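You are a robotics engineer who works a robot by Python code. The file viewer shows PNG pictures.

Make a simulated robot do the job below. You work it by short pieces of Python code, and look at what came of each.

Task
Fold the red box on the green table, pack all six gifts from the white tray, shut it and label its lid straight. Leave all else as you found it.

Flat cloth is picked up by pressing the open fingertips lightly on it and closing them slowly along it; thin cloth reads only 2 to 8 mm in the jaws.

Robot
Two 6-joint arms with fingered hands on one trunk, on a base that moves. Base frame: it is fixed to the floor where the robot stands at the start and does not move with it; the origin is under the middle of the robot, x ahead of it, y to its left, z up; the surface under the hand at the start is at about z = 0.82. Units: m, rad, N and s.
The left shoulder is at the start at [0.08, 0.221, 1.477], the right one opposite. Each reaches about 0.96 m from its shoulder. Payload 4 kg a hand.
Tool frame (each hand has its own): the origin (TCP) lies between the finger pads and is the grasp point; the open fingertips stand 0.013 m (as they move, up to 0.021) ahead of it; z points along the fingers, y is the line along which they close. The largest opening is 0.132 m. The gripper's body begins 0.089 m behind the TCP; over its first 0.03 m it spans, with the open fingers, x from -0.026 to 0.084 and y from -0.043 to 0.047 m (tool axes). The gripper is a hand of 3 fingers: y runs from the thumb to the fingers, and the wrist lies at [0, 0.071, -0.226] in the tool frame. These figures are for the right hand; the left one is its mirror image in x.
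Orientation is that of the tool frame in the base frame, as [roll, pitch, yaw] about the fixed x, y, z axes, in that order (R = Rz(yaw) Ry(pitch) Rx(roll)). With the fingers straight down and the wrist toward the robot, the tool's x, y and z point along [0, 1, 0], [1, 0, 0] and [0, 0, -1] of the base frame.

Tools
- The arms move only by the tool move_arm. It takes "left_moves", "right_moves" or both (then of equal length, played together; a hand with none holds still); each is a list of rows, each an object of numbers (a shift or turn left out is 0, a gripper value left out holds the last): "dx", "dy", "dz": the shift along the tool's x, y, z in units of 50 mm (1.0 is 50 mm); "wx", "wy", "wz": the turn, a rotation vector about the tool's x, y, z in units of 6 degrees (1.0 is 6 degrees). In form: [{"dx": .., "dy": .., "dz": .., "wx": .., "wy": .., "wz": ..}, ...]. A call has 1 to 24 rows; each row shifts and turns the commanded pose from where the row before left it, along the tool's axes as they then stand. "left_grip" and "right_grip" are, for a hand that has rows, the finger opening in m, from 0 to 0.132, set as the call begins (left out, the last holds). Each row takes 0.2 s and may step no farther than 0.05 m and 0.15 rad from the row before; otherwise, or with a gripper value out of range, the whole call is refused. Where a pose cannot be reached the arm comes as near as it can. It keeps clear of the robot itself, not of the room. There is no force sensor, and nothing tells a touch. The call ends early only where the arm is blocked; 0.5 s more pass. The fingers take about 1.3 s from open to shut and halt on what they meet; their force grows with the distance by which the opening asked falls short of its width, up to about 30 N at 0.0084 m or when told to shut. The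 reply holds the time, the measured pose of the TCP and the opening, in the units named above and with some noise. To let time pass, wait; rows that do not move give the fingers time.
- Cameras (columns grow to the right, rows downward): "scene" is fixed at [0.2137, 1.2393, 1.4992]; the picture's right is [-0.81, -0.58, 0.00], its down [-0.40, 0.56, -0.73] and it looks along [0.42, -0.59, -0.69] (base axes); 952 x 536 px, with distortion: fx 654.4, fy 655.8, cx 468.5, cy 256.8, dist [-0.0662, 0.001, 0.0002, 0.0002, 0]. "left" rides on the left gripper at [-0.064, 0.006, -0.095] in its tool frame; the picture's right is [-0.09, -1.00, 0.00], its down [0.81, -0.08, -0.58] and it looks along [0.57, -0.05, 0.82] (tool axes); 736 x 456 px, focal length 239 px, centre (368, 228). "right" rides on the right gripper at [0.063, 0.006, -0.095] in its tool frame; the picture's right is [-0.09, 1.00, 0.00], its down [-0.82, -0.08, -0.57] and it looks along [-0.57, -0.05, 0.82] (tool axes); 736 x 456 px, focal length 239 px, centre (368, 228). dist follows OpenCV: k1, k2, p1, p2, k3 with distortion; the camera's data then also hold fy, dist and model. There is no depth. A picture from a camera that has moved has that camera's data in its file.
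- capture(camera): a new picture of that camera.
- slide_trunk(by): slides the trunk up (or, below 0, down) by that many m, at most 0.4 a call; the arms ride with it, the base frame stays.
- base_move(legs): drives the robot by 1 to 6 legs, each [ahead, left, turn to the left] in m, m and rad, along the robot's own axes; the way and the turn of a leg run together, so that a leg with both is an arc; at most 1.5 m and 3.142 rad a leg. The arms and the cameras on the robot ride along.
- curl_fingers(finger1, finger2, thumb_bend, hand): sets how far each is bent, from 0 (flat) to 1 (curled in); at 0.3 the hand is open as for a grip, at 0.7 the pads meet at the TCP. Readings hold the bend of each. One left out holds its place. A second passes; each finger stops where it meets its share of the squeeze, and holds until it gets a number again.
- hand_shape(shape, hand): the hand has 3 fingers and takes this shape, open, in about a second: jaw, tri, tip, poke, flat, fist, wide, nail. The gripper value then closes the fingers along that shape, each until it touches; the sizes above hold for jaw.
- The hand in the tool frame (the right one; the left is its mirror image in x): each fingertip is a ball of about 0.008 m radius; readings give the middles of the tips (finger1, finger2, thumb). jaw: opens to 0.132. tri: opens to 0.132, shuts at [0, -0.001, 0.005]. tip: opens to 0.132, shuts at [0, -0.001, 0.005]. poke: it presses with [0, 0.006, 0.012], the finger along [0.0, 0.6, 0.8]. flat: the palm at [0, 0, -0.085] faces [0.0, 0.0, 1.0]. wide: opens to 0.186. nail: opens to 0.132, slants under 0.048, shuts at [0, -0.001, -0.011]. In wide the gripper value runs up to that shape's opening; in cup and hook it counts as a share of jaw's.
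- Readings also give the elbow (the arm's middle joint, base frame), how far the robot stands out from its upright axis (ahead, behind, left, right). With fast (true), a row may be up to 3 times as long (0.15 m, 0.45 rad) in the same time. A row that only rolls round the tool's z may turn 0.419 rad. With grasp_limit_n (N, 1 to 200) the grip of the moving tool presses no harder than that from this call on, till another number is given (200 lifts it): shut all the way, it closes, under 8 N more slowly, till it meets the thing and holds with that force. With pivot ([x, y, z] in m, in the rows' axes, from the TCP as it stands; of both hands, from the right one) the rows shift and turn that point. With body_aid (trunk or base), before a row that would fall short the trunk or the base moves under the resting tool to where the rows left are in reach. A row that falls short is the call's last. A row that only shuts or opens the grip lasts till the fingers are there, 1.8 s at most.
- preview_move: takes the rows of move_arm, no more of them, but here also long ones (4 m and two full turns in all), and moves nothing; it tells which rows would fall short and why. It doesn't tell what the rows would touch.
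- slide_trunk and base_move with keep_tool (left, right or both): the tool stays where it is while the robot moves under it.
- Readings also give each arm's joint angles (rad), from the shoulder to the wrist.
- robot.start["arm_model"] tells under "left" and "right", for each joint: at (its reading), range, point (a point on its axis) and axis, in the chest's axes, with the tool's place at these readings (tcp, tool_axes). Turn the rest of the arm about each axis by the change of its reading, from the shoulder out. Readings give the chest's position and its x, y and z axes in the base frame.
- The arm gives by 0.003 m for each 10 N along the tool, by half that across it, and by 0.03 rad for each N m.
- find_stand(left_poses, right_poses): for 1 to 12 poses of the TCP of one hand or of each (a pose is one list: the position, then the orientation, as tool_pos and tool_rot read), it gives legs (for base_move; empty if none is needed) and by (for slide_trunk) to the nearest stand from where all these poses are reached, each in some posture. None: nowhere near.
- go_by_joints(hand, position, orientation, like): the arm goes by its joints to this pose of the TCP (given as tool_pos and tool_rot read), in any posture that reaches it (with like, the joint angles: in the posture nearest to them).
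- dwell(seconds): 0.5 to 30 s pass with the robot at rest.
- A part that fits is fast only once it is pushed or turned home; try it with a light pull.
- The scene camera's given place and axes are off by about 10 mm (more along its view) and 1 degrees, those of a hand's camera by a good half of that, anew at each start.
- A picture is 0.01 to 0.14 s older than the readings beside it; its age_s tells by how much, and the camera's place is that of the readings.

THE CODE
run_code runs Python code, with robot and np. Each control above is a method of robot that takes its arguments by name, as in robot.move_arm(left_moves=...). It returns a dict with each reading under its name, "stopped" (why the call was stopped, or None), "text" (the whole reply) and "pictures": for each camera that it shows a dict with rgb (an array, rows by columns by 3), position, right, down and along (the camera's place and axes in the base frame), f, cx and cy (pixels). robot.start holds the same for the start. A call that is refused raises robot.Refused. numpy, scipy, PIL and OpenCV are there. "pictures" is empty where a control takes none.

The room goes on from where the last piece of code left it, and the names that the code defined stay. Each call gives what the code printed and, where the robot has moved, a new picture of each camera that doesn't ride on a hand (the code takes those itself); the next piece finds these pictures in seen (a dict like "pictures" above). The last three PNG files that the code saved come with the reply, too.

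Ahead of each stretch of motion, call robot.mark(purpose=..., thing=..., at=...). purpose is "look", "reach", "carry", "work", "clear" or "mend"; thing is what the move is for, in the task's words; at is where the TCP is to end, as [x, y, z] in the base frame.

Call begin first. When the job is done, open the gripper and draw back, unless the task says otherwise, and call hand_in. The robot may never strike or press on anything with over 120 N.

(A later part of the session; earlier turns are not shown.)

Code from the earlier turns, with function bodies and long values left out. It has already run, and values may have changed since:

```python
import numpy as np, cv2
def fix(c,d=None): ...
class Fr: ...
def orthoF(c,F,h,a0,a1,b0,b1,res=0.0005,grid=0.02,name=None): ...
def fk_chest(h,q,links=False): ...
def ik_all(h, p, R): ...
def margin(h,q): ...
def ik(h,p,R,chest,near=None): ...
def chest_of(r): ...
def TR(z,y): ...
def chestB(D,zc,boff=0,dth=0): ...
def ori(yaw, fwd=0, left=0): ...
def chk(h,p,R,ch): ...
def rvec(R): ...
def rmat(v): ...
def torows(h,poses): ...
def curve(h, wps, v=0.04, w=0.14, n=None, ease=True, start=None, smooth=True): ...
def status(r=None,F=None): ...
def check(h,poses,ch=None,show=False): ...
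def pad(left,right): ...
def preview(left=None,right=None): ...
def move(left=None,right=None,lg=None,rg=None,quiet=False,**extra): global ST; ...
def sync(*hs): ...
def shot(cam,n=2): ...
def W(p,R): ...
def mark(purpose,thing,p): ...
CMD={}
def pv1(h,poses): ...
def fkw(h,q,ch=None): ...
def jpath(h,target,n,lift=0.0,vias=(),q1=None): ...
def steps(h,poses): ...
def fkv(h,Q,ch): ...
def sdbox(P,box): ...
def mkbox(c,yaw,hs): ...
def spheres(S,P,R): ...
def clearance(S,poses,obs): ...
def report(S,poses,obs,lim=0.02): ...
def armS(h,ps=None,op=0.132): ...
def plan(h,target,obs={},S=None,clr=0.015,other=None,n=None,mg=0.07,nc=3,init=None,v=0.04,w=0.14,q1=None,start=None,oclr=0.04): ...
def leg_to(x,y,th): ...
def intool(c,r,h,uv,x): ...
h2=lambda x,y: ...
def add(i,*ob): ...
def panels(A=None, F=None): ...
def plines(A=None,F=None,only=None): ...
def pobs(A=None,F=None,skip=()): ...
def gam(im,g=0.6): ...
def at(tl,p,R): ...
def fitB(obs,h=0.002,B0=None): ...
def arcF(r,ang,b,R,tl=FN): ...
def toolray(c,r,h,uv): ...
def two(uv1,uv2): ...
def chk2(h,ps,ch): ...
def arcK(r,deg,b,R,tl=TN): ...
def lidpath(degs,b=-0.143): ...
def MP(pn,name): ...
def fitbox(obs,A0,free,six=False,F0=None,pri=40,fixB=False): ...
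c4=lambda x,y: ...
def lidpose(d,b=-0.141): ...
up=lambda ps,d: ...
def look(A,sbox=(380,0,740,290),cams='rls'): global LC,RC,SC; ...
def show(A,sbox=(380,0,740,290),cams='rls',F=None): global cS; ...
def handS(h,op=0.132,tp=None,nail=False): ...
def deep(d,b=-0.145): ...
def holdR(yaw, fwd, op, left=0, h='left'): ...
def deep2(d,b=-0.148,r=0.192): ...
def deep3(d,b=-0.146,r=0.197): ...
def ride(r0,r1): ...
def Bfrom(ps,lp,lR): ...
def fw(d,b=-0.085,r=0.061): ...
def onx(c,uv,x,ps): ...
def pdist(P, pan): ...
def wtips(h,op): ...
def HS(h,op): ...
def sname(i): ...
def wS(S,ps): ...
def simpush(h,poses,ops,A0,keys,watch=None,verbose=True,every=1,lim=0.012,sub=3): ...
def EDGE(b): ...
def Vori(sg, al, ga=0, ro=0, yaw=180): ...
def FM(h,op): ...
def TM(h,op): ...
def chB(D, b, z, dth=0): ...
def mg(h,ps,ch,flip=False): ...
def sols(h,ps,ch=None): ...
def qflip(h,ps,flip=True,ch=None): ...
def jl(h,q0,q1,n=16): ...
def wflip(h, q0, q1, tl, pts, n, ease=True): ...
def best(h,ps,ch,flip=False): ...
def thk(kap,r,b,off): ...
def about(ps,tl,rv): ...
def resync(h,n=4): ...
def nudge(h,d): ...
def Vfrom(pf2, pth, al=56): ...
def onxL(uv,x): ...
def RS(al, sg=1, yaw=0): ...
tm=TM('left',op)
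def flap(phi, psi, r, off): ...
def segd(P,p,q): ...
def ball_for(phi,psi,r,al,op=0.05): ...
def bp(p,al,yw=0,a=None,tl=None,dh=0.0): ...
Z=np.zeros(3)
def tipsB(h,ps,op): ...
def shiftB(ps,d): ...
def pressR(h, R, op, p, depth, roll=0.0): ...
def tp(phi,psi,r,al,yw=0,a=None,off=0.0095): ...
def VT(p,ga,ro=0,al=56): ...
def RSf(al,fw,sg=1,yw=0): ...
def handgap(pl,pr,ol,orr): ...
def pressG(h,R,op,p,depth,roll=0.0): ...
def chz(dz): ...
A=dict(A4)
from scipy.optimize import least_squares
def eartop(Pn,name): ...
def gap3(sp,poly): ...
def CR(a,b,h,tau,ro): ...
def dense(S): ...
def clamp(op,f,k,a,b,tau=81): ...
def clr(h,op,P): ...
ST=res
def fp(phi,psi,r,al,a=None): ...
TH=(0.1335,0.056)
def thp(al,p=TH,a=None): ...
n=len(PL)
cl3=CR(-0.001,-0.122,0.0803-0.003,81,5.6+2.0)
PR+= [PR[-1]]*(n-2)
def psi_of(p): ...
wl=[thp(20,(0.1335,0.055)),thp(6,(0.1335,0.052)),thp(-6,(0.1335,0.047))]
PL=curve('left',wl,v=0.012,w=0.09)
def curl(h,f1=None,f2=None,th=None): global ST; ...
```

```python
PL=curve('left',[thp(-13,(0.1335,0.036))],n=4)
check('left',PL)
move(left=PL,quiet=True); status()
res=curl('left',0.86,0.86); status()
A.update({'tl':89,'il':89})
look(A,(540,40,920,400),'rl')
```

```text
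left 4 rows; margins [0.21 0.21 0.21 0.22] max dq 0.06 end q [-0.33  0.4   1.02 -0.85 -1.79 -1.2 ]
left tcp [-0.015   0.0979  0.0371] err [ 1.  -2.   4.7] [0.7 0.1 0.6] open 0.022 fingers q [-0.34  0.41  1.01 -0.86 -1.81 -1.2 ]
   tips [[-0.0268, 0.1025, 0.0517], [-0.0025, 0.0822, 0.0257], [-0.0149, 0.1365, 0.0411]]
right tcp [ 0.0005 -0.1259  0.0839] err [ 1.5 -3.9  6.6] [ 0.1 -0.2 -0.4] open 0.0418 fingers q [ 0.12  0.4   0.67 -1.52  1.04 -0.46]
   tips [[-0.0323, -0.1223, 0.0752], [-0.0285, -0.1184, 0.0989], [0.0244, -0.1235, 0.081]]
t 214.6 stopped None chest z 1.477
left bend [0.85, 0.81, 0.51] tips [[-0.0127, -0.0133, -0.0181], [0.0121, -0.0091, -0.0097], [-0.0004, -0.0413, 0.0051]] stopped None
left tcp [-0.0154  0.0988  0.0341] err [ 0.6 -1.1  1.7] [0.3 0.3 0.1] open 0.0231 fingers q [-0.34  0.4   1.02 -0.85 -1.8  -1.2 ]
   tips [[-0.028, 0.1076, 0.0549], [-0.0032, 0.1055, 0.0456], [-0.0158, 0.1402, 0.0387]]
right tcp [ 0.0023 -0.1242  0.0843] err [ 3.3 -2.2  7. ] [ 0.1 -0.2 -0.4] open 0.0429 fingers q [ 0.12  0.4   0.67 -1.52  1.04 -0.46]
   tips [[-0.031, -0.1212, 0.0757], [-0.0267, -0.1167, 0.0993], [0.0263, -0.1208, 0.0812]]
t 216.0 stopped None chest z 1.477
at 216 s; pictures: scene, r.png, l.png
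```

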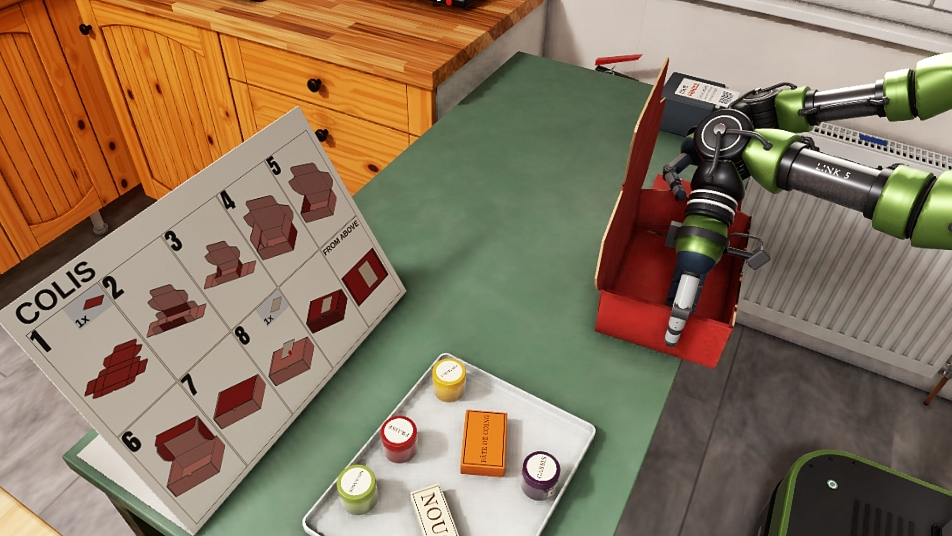

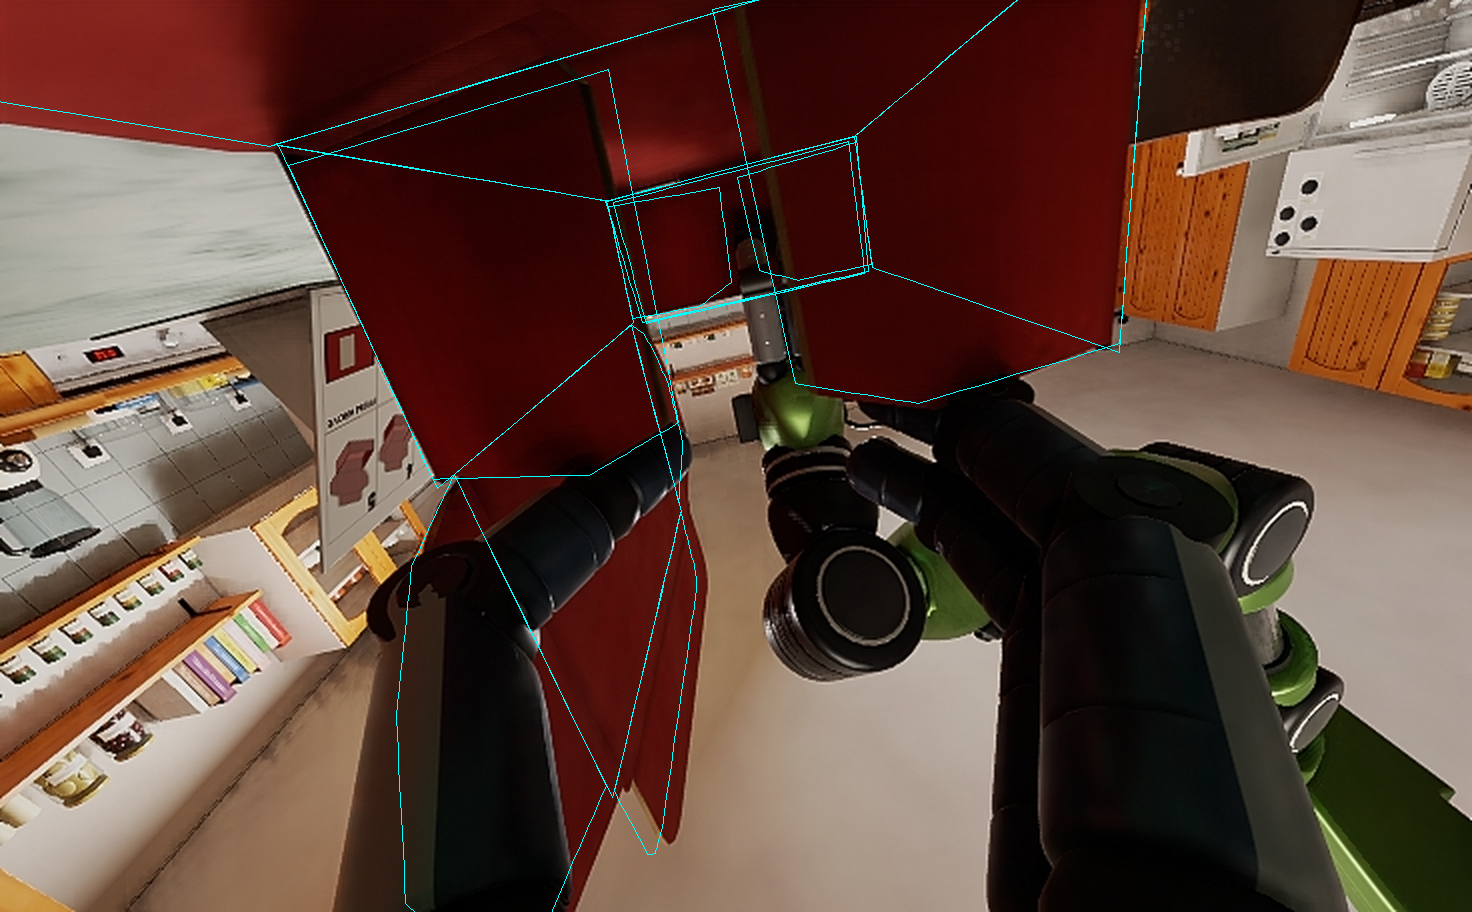

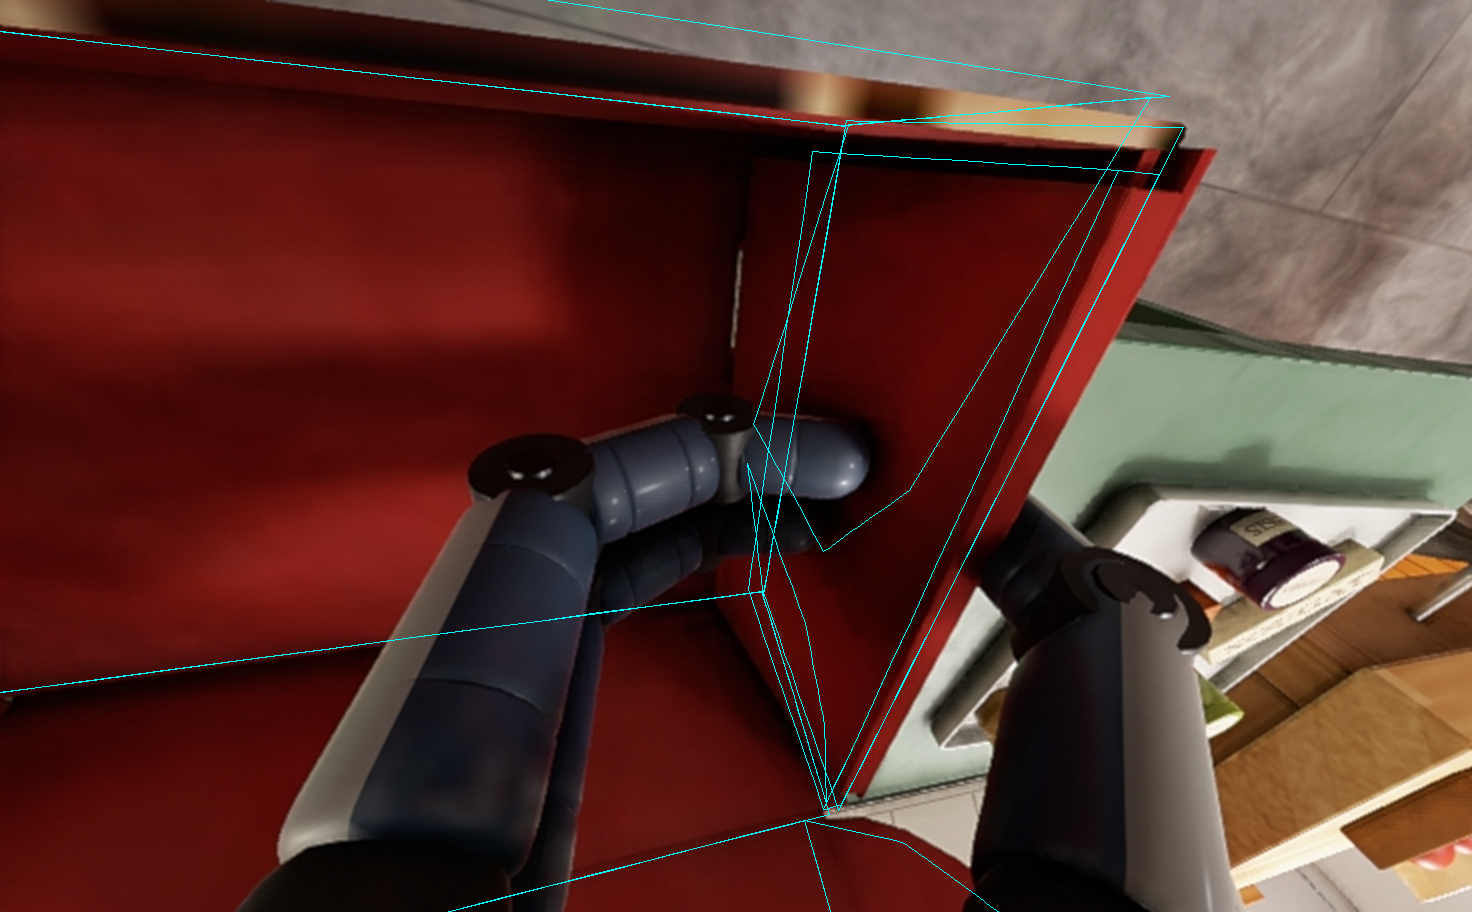

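```python
pin=bp((0.1225,0.030),-12,0,tl=Z)
PL=curve('left',[pin],n=3,ease=False)+[pin]*2
check('left',PL)
mark('work','left inner wall of the red box',pin[0])
res=move(left=PL,lg=0.0)
print(ST['left_bend'],ST['left_fingertips'])
look(A,(540,40,920,400),'rl')
```

```text
left 5 rows; margins [0.23 0.24 0.25 0.25 0.25] max dq 0.02 end q [-0.28  0.37  1.07 -0.85 -1.76 -1.25]
left tcp [-0.0148  0.1177  0.0335] err [ 1.2 -4.8  3.5] [-0.2  0.2 -0.1] open 0.0176 wide q [-0.29  0.37  1.08 -0.85 -1.77 -1.25]
   tips [[-0.0272, 0.1197, 0.0331], [-0.0027, 0.1206, 0.0316], [-0.0151, 0.1397, 0.0369]]
right tcp [ 0.0008 -0.126   0.0837] err [ 1.8 -4.   6.4] [-0.  -0.1 -0.4] open 0.044 fingers q [ 0.12  0.4   0.67 -1.52  1.04 -0.46]
   tips [[-0.0325, -0.123, 0.0752], [-0.0282, -0.1185, 0.0987], [0.0248, -0.1226, 0.0806]]
t 217.6 stopped None chest z 1.476
[0.75, 0.75, 0.58] [[-0.0124, -0.0018, 0.0008], [0.0121, -0.0025, 0.0024], [-0.0003, -0.0222, 0.0012]]
at 218 s; pictures: scene, r.png, l.png
```

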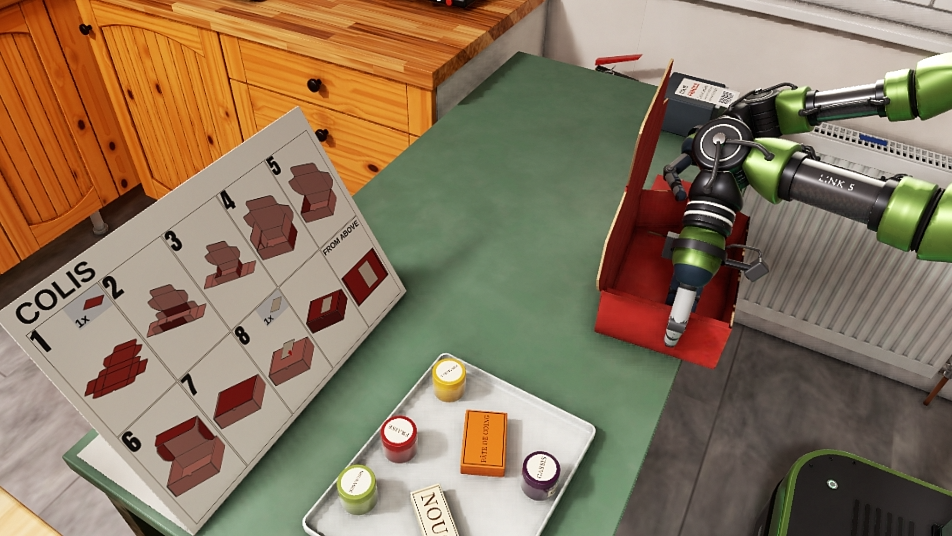

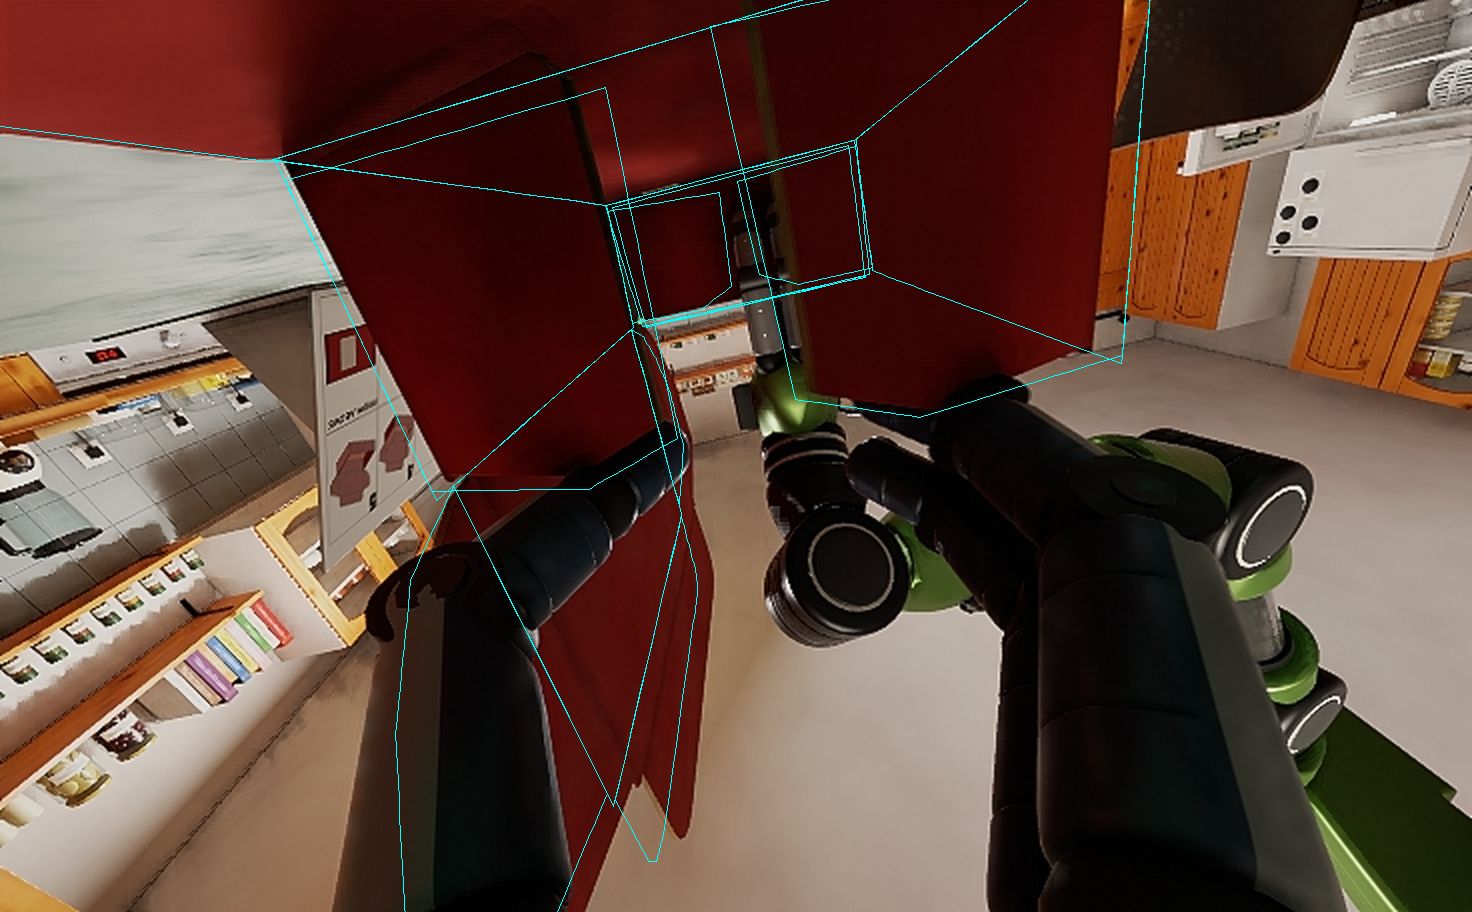

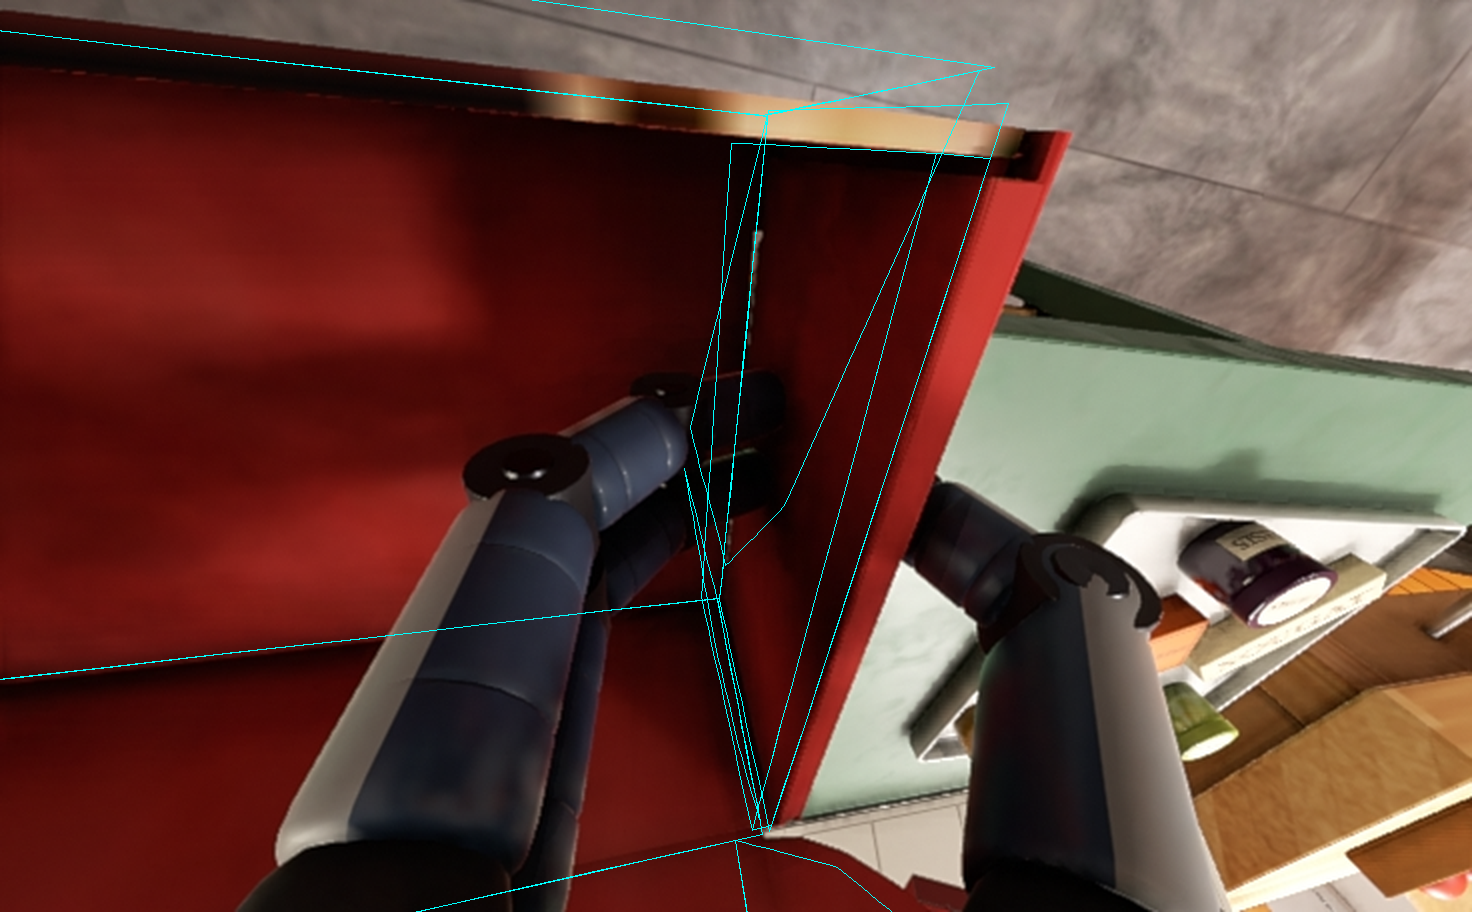

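```python
from PIL import Image
def zoom(cam,x0,y0,x1,y1,s=6,gam=0.5,name='z.png',n=6):
    ims=[robot.capture(camera=cam)['pictures'][cam]['rgb'].astype(float) for _ in range(n)]
    im=np.mean(ims,0)[y0:y1,x0:x1]
    im=255*(im/255)**gam
    Image.fromarray(im.clip(0,255).astype(np.uint8)).resize(((x1-x0)*s,(y1-y0)*s),Image.BICUBIC).save(name)
zoom('left',310,50,560,300,5,0.45,'z1.png')
zoom('right',270,50,450,200,7,0.45,'z2.png')
zoom('scene',570,260,770,390,7,0.7,'z3.png',3)
```

```text
at 218 s; pictures: z1.png, z2.png, z3.png
```

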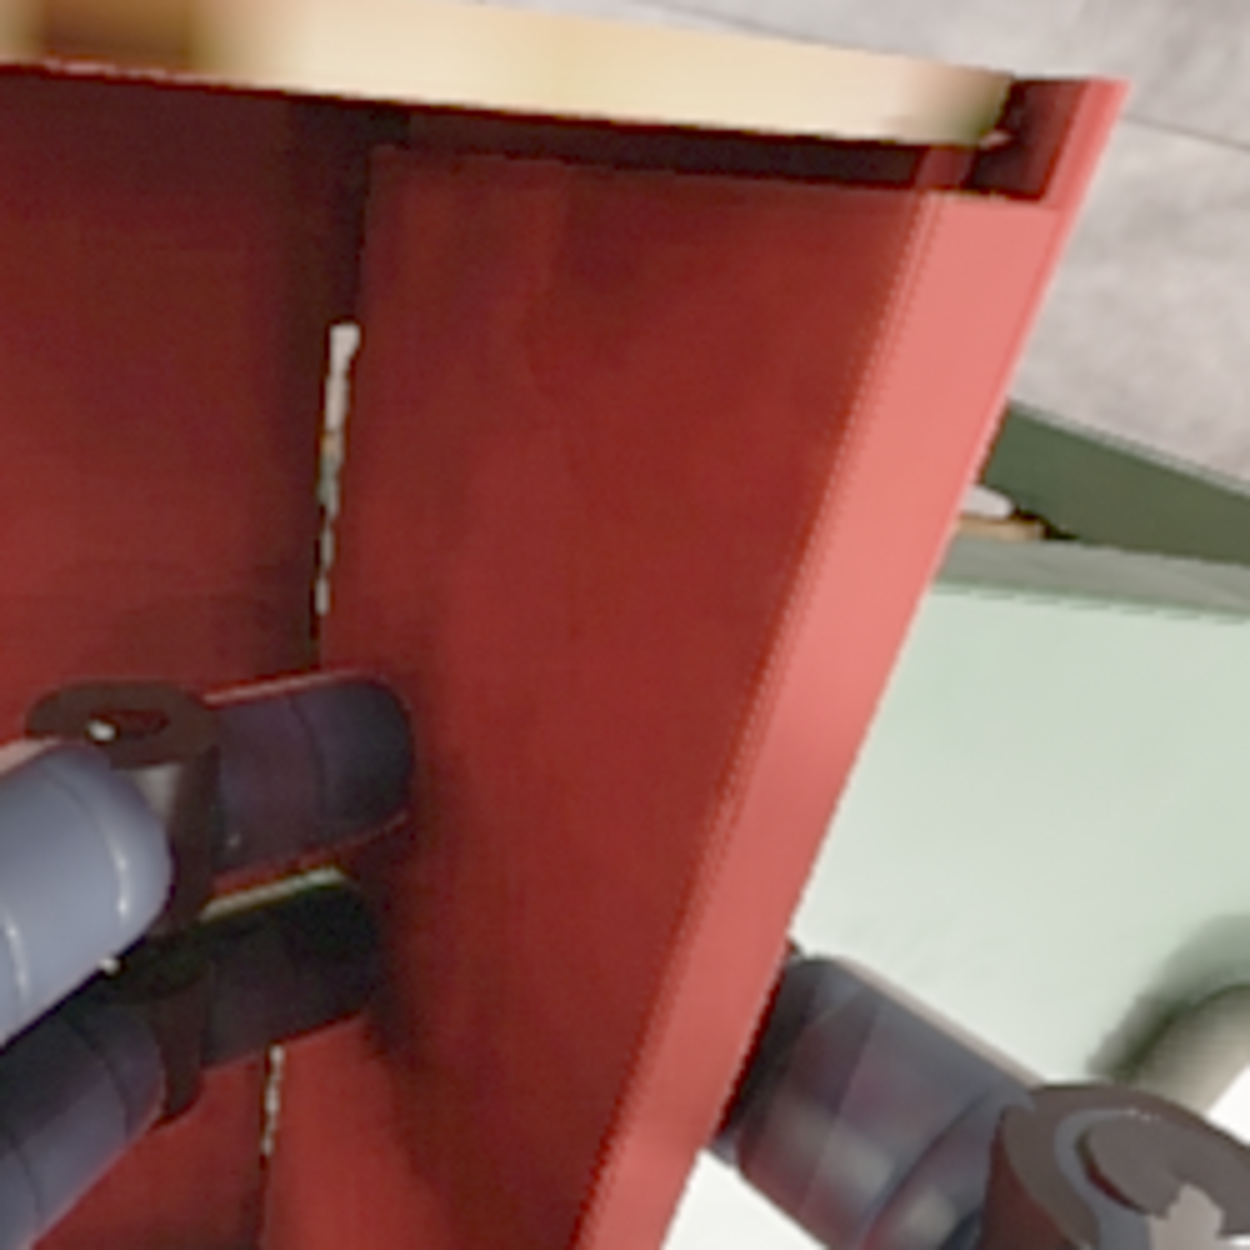

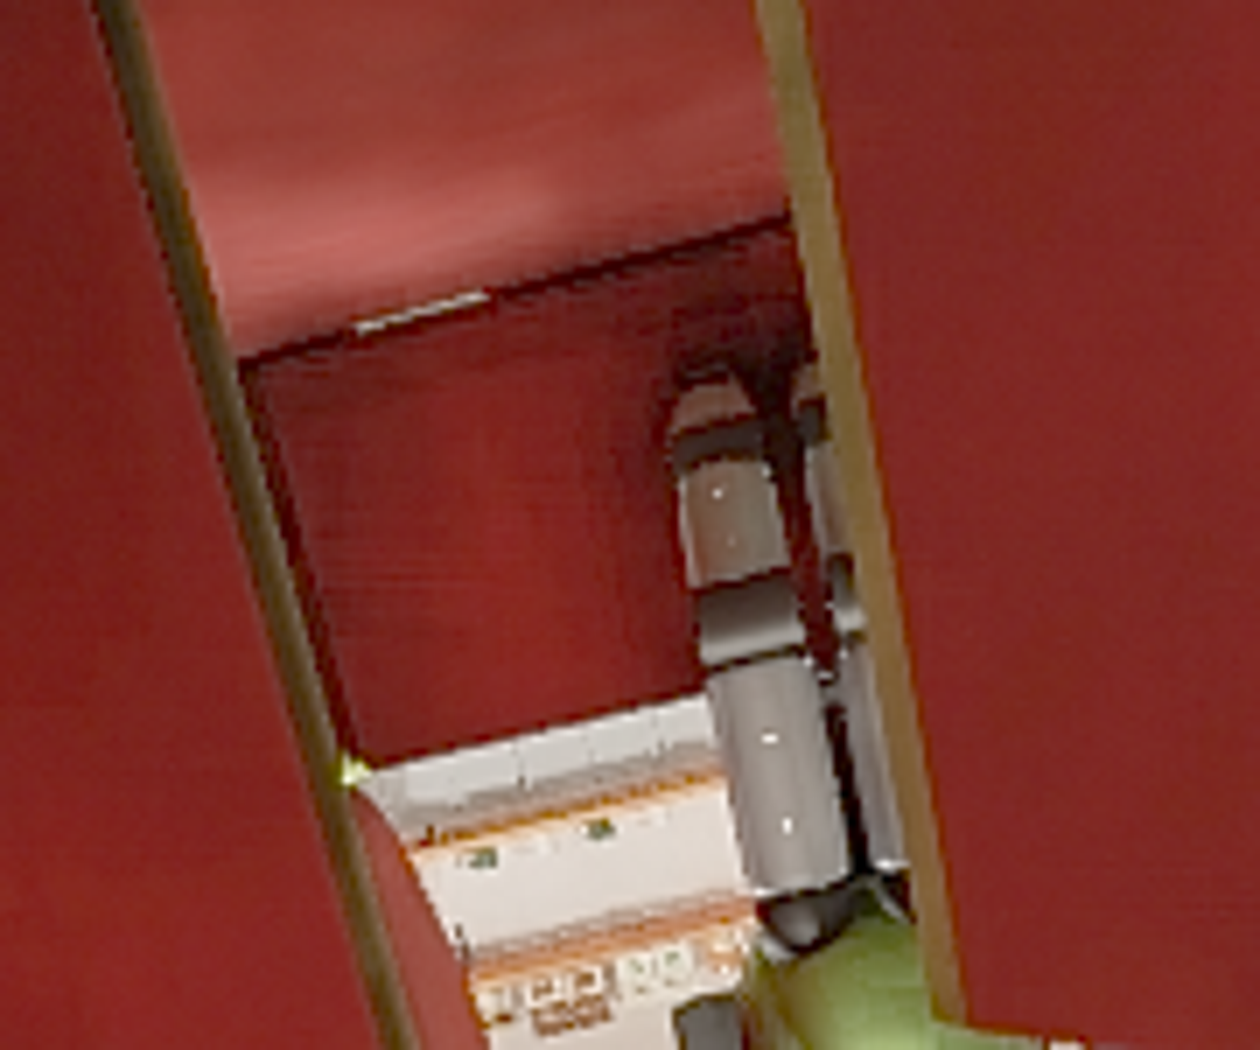

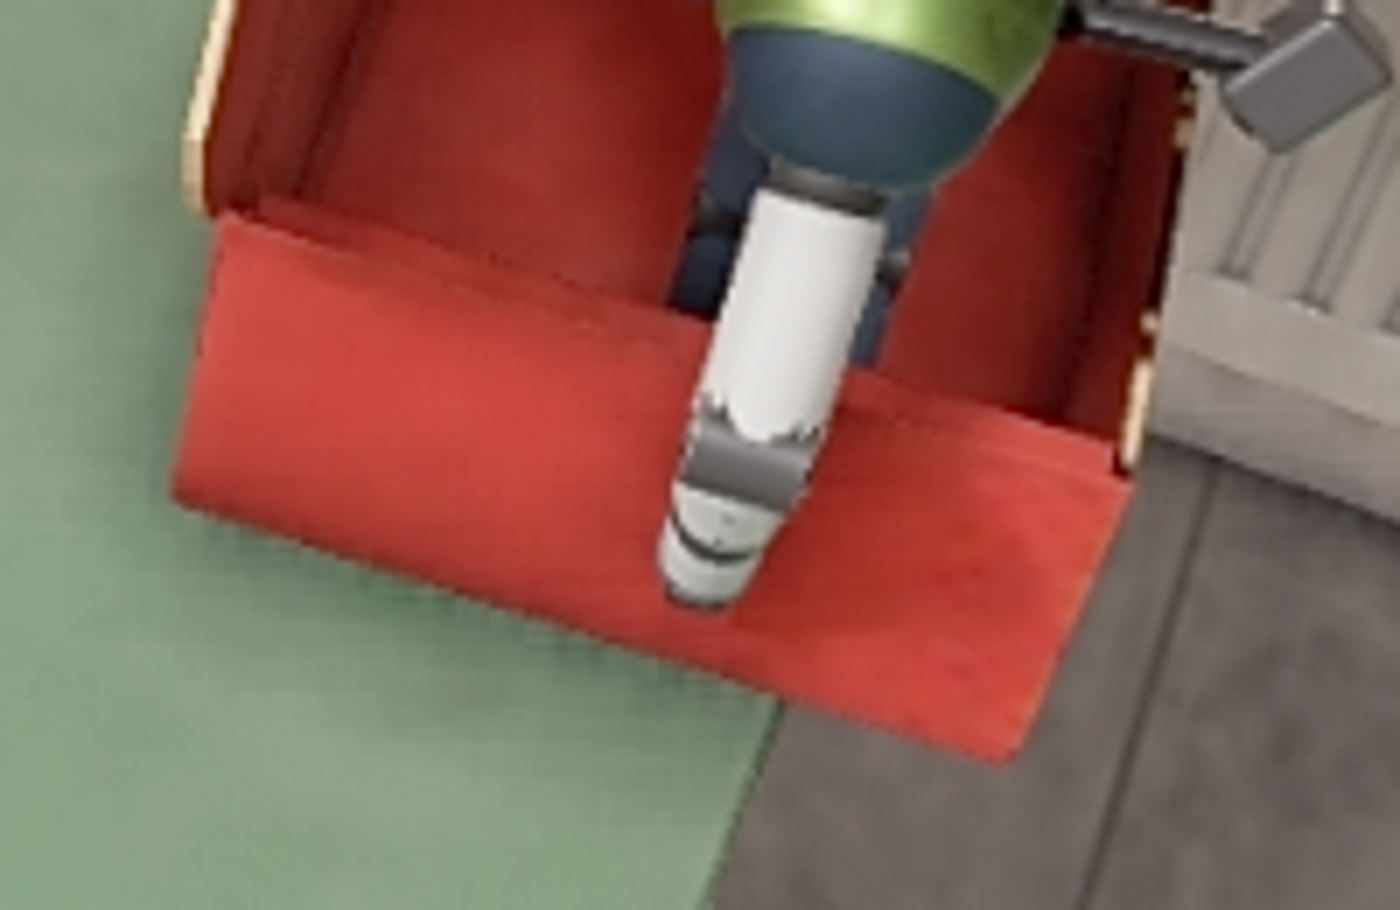

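```python
print(ST['text']); print([k for k in ST.keys()])
```

```text
clock: 217.6
left_tool_pos: [0.3136, 0.605, 0.8547]
left_tool_rot: [-2.936, 0.003, 0.209]
left_opening: 0.0176
left_shape: wide
left_bend: [0.75, 0.75, 0.58]
left_fingertips: [[-0.0124, -0.0018, 0.0008], [0.0121, -0.0025, 0.0024], [-0.0003, -0.0222, 0.0012]]
left_joint angles: [-0.29, 0.37, 0.0, 1.075, -0.846, -1.772, -1.246]
left_elbow: [0.0056, 0.5421, 1.1419]
right_tool_pos: [0.3798, 0.3699, 0.9049]
right_tool_rot: [2.444, 1.367, -2.055]
right_opening: 0.044
right_shape: fingers
right_bend: [0.55, 0.56, 0.59]
right_fingertips: [[0.0122, 0.0319, 0.0047], [-0.0121, 0.0307, 0.0055], [-0.0006, -0.0242, 0.0035]]
right_joint angles: [0.122, 0.405, 0.0, 0.667, -1.518, 1.037, -0.463]
right_elbow: [0.0815, 0.1385, 1.1467]
left joints allow a turn about the tool's z of: [1.571, -0.524]
trunk travel left (down, up): [-0.729, 0.111]
robot x, y, heading: [-0.2086, 0.3428, 0.141]
stands out: [0.662, 0.29, 0.307, 0.338]
chest position: [-0.2119, 0.3381, 1.476]
chest axes: [[0.9906, 0.1368, -0.0001], [-0.1368, 0.9906, 0.0022], [0.0004, -0.0021, 1.0]]
['stopped', 'text', 'clock', 'left_tool_pos', 'left_tool_rot', 'left_opening', 'left_shape', 'left_bend', 'left_fingertips', 'left_joint angles', 'left_elbow', 'right_tool_pos', 'right_tool_rot', 'right_opening', 'right_shape', 'right_bend', 'right_fingertips', 'right_joint angles', 'right_elbow', "left joints allow a turn about the tool's z of", 'trunk travel left (down, up)', 'robot x, y, heading', 'stands out', 'chest position', 'chest axes', 'pictures']
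at 218 s; pictures: none, as the robot has not moved
```

```python
pin2=bp((0.1165,0.0245),-20,0,tl=Z)
PL=curve('left',[pin2],n=3)+[pin2]
check('left',PL)
mark('work','left inner wall of the red box (press it down)',pin2[0])
res=move(left=PL)
print(ST['left_bend'],ST['left_fingertips'])
print([l for l in ST['text'].split('\n') if not any(l.startswith(s) for s in ('clock','left_','right_','trunk','robot x','stands','chest'))])
zoom('left',310,30,560,280,5,0.45,'z1.png',4)
zoom('right',270,50,450,200,7,0.45,'z2.png',4)
```

```text
left 4 rows; margins [0.24 0.23 0.22 0.22] max dq 0.07 end q [-0.34  0.44  0.88 -0.95 -1.79 -1.15]
left tcp [-0.0161  0.1146  0.0308] err [-0.1 -1.9  6.3] [0.1 0.2 0.1] open 0.0175 wide q [-0.35  0.44  0.89 -0.95 -1.8  -1.15]
   tips [[-0.0283, 0.1183, 0.0328], [-0.0039, 0.1187, 0.0313], [-0.0164, 0.1401, 0.0378]]
right tcp [ 0.0016 -0.1266  0.0824] err [ 2.6 -4.6  5.1] [-0.  -0.1 -0.3] open 0.0412 fingers q [ 0.12  0.41  0.66 -1.52  1.04 -0.47]
   tips [[-0.0295, -0.1237, 0.0736], [-0.0274, -0.1191, 0.0974], [0.0256, -0.1232, 0.0793]]
t 219.2 stopped None chest z 1.4785
[0.76, 0.76, 0.57] [[-0.0122, -0.0042, -0.0006], [0.0122, -0.004, 0.0009], [-0.0003, -0.0263, 0.0022]]
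["left joints allow a turn about the tool's z of: [1.745, -0.698]"]
at 219 s; pictures: scene, z1.png, z2.png
```

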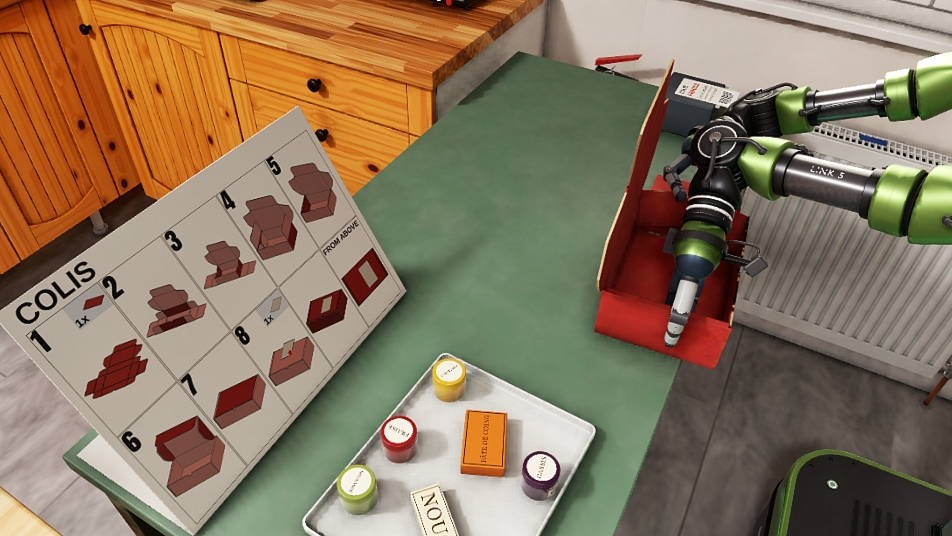

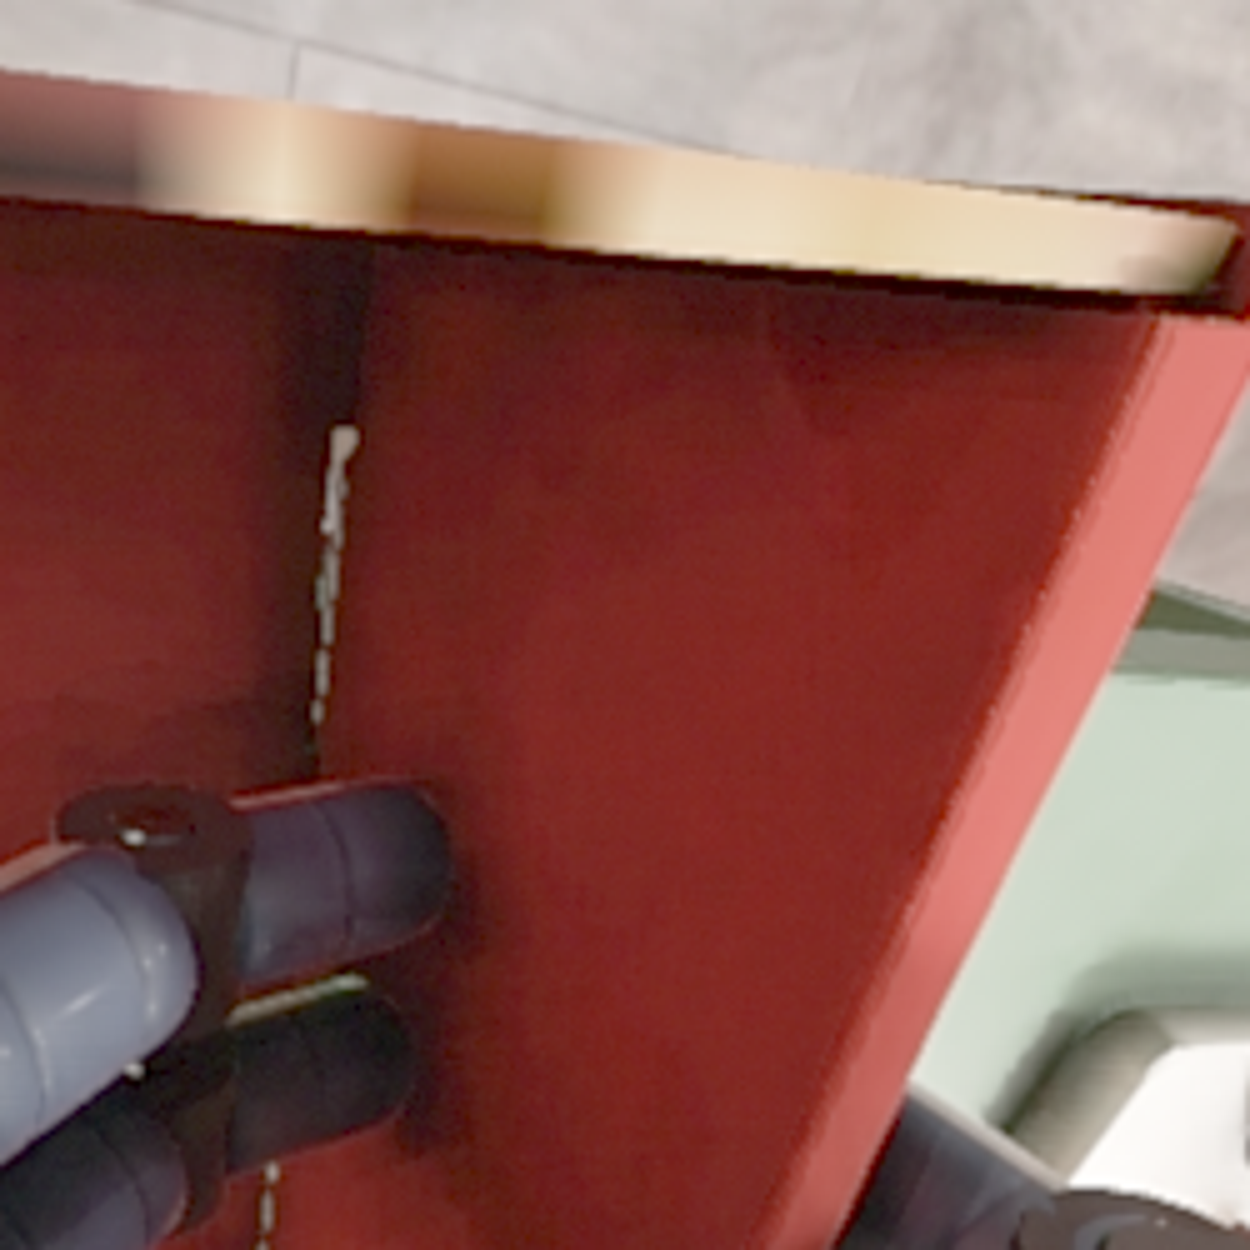

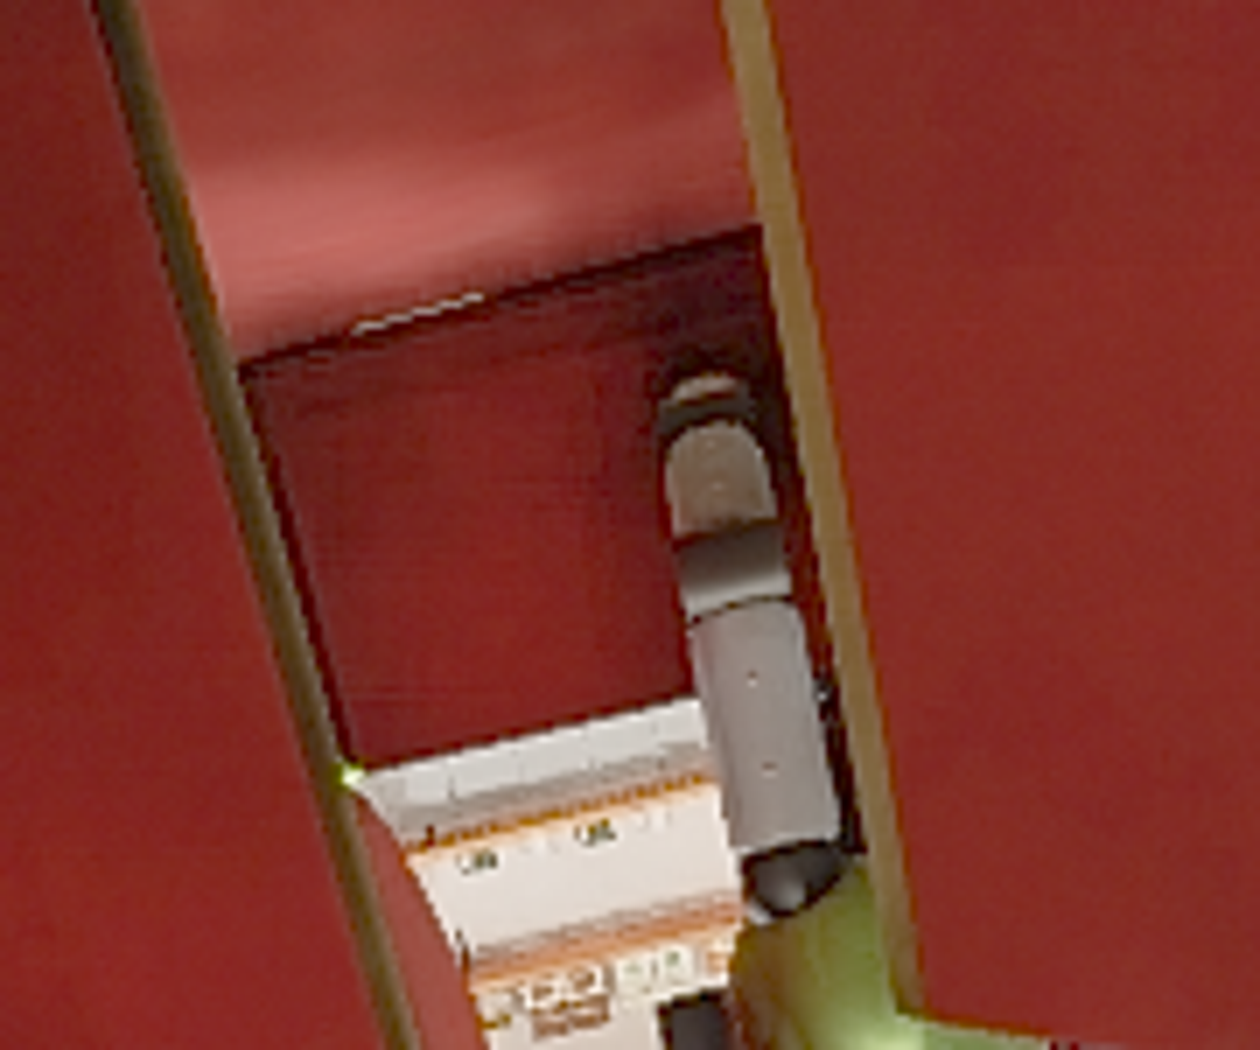

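```python
pin3=bp((0.1235,0.0335),-14,0,tl=Z)
PL=curve('left',[pin3],n=3)+[pin3]
mark('work','left inner wall of the red box (check that it holds)',pin3[0])
res=move(left=PL,lg=0.034)
print(ST['left_bend'],ST['left_fingertips'])
zoom('left',260,30,560,300,4,0.5,'z1.png',3)
zoom('right',270,50,450,200,7,0.45,'z2.png',3)
```

```text
left tcp [-0.0163  0.122   0.0317] err [-0.3 -1.5 -1.8] [-0.   0.2  0.1] open 0.0352 wide q [-0.3   0.38  1.05 -0.88 -1.78 -1.23]
   tips [[-0.0288, 0.0988, 0.0207], [-0.0044, 0.0995, 0.0213], [-0.0165, 0.148, 0.0336]]
right tcp [ 0.0012 -0.1252  0.083 ] err [ 2.2 -3.2  5.7] [-0.1 -0.2 -0.4] open 0.041 fingers q [ 0.12  0.4   0.67 -1.52  1.04 -0.46]
   tips [[-0.0299, -0.1223, 0.0741], [-0.0278, -0.1176, 0.0979], [0.0252, -0.1218, 0.0799]]
t 221.3 stopped None chest z 1.4757
[0.6, 0.6, 0.59] [[-0.0125, 0.0252, 0.0051], [0.0119, 0.0244, 0.0046], [-0.0001, -0.0257, 0.0044]]
at 221 s; pictures: scene, z1.png, z2.png
```

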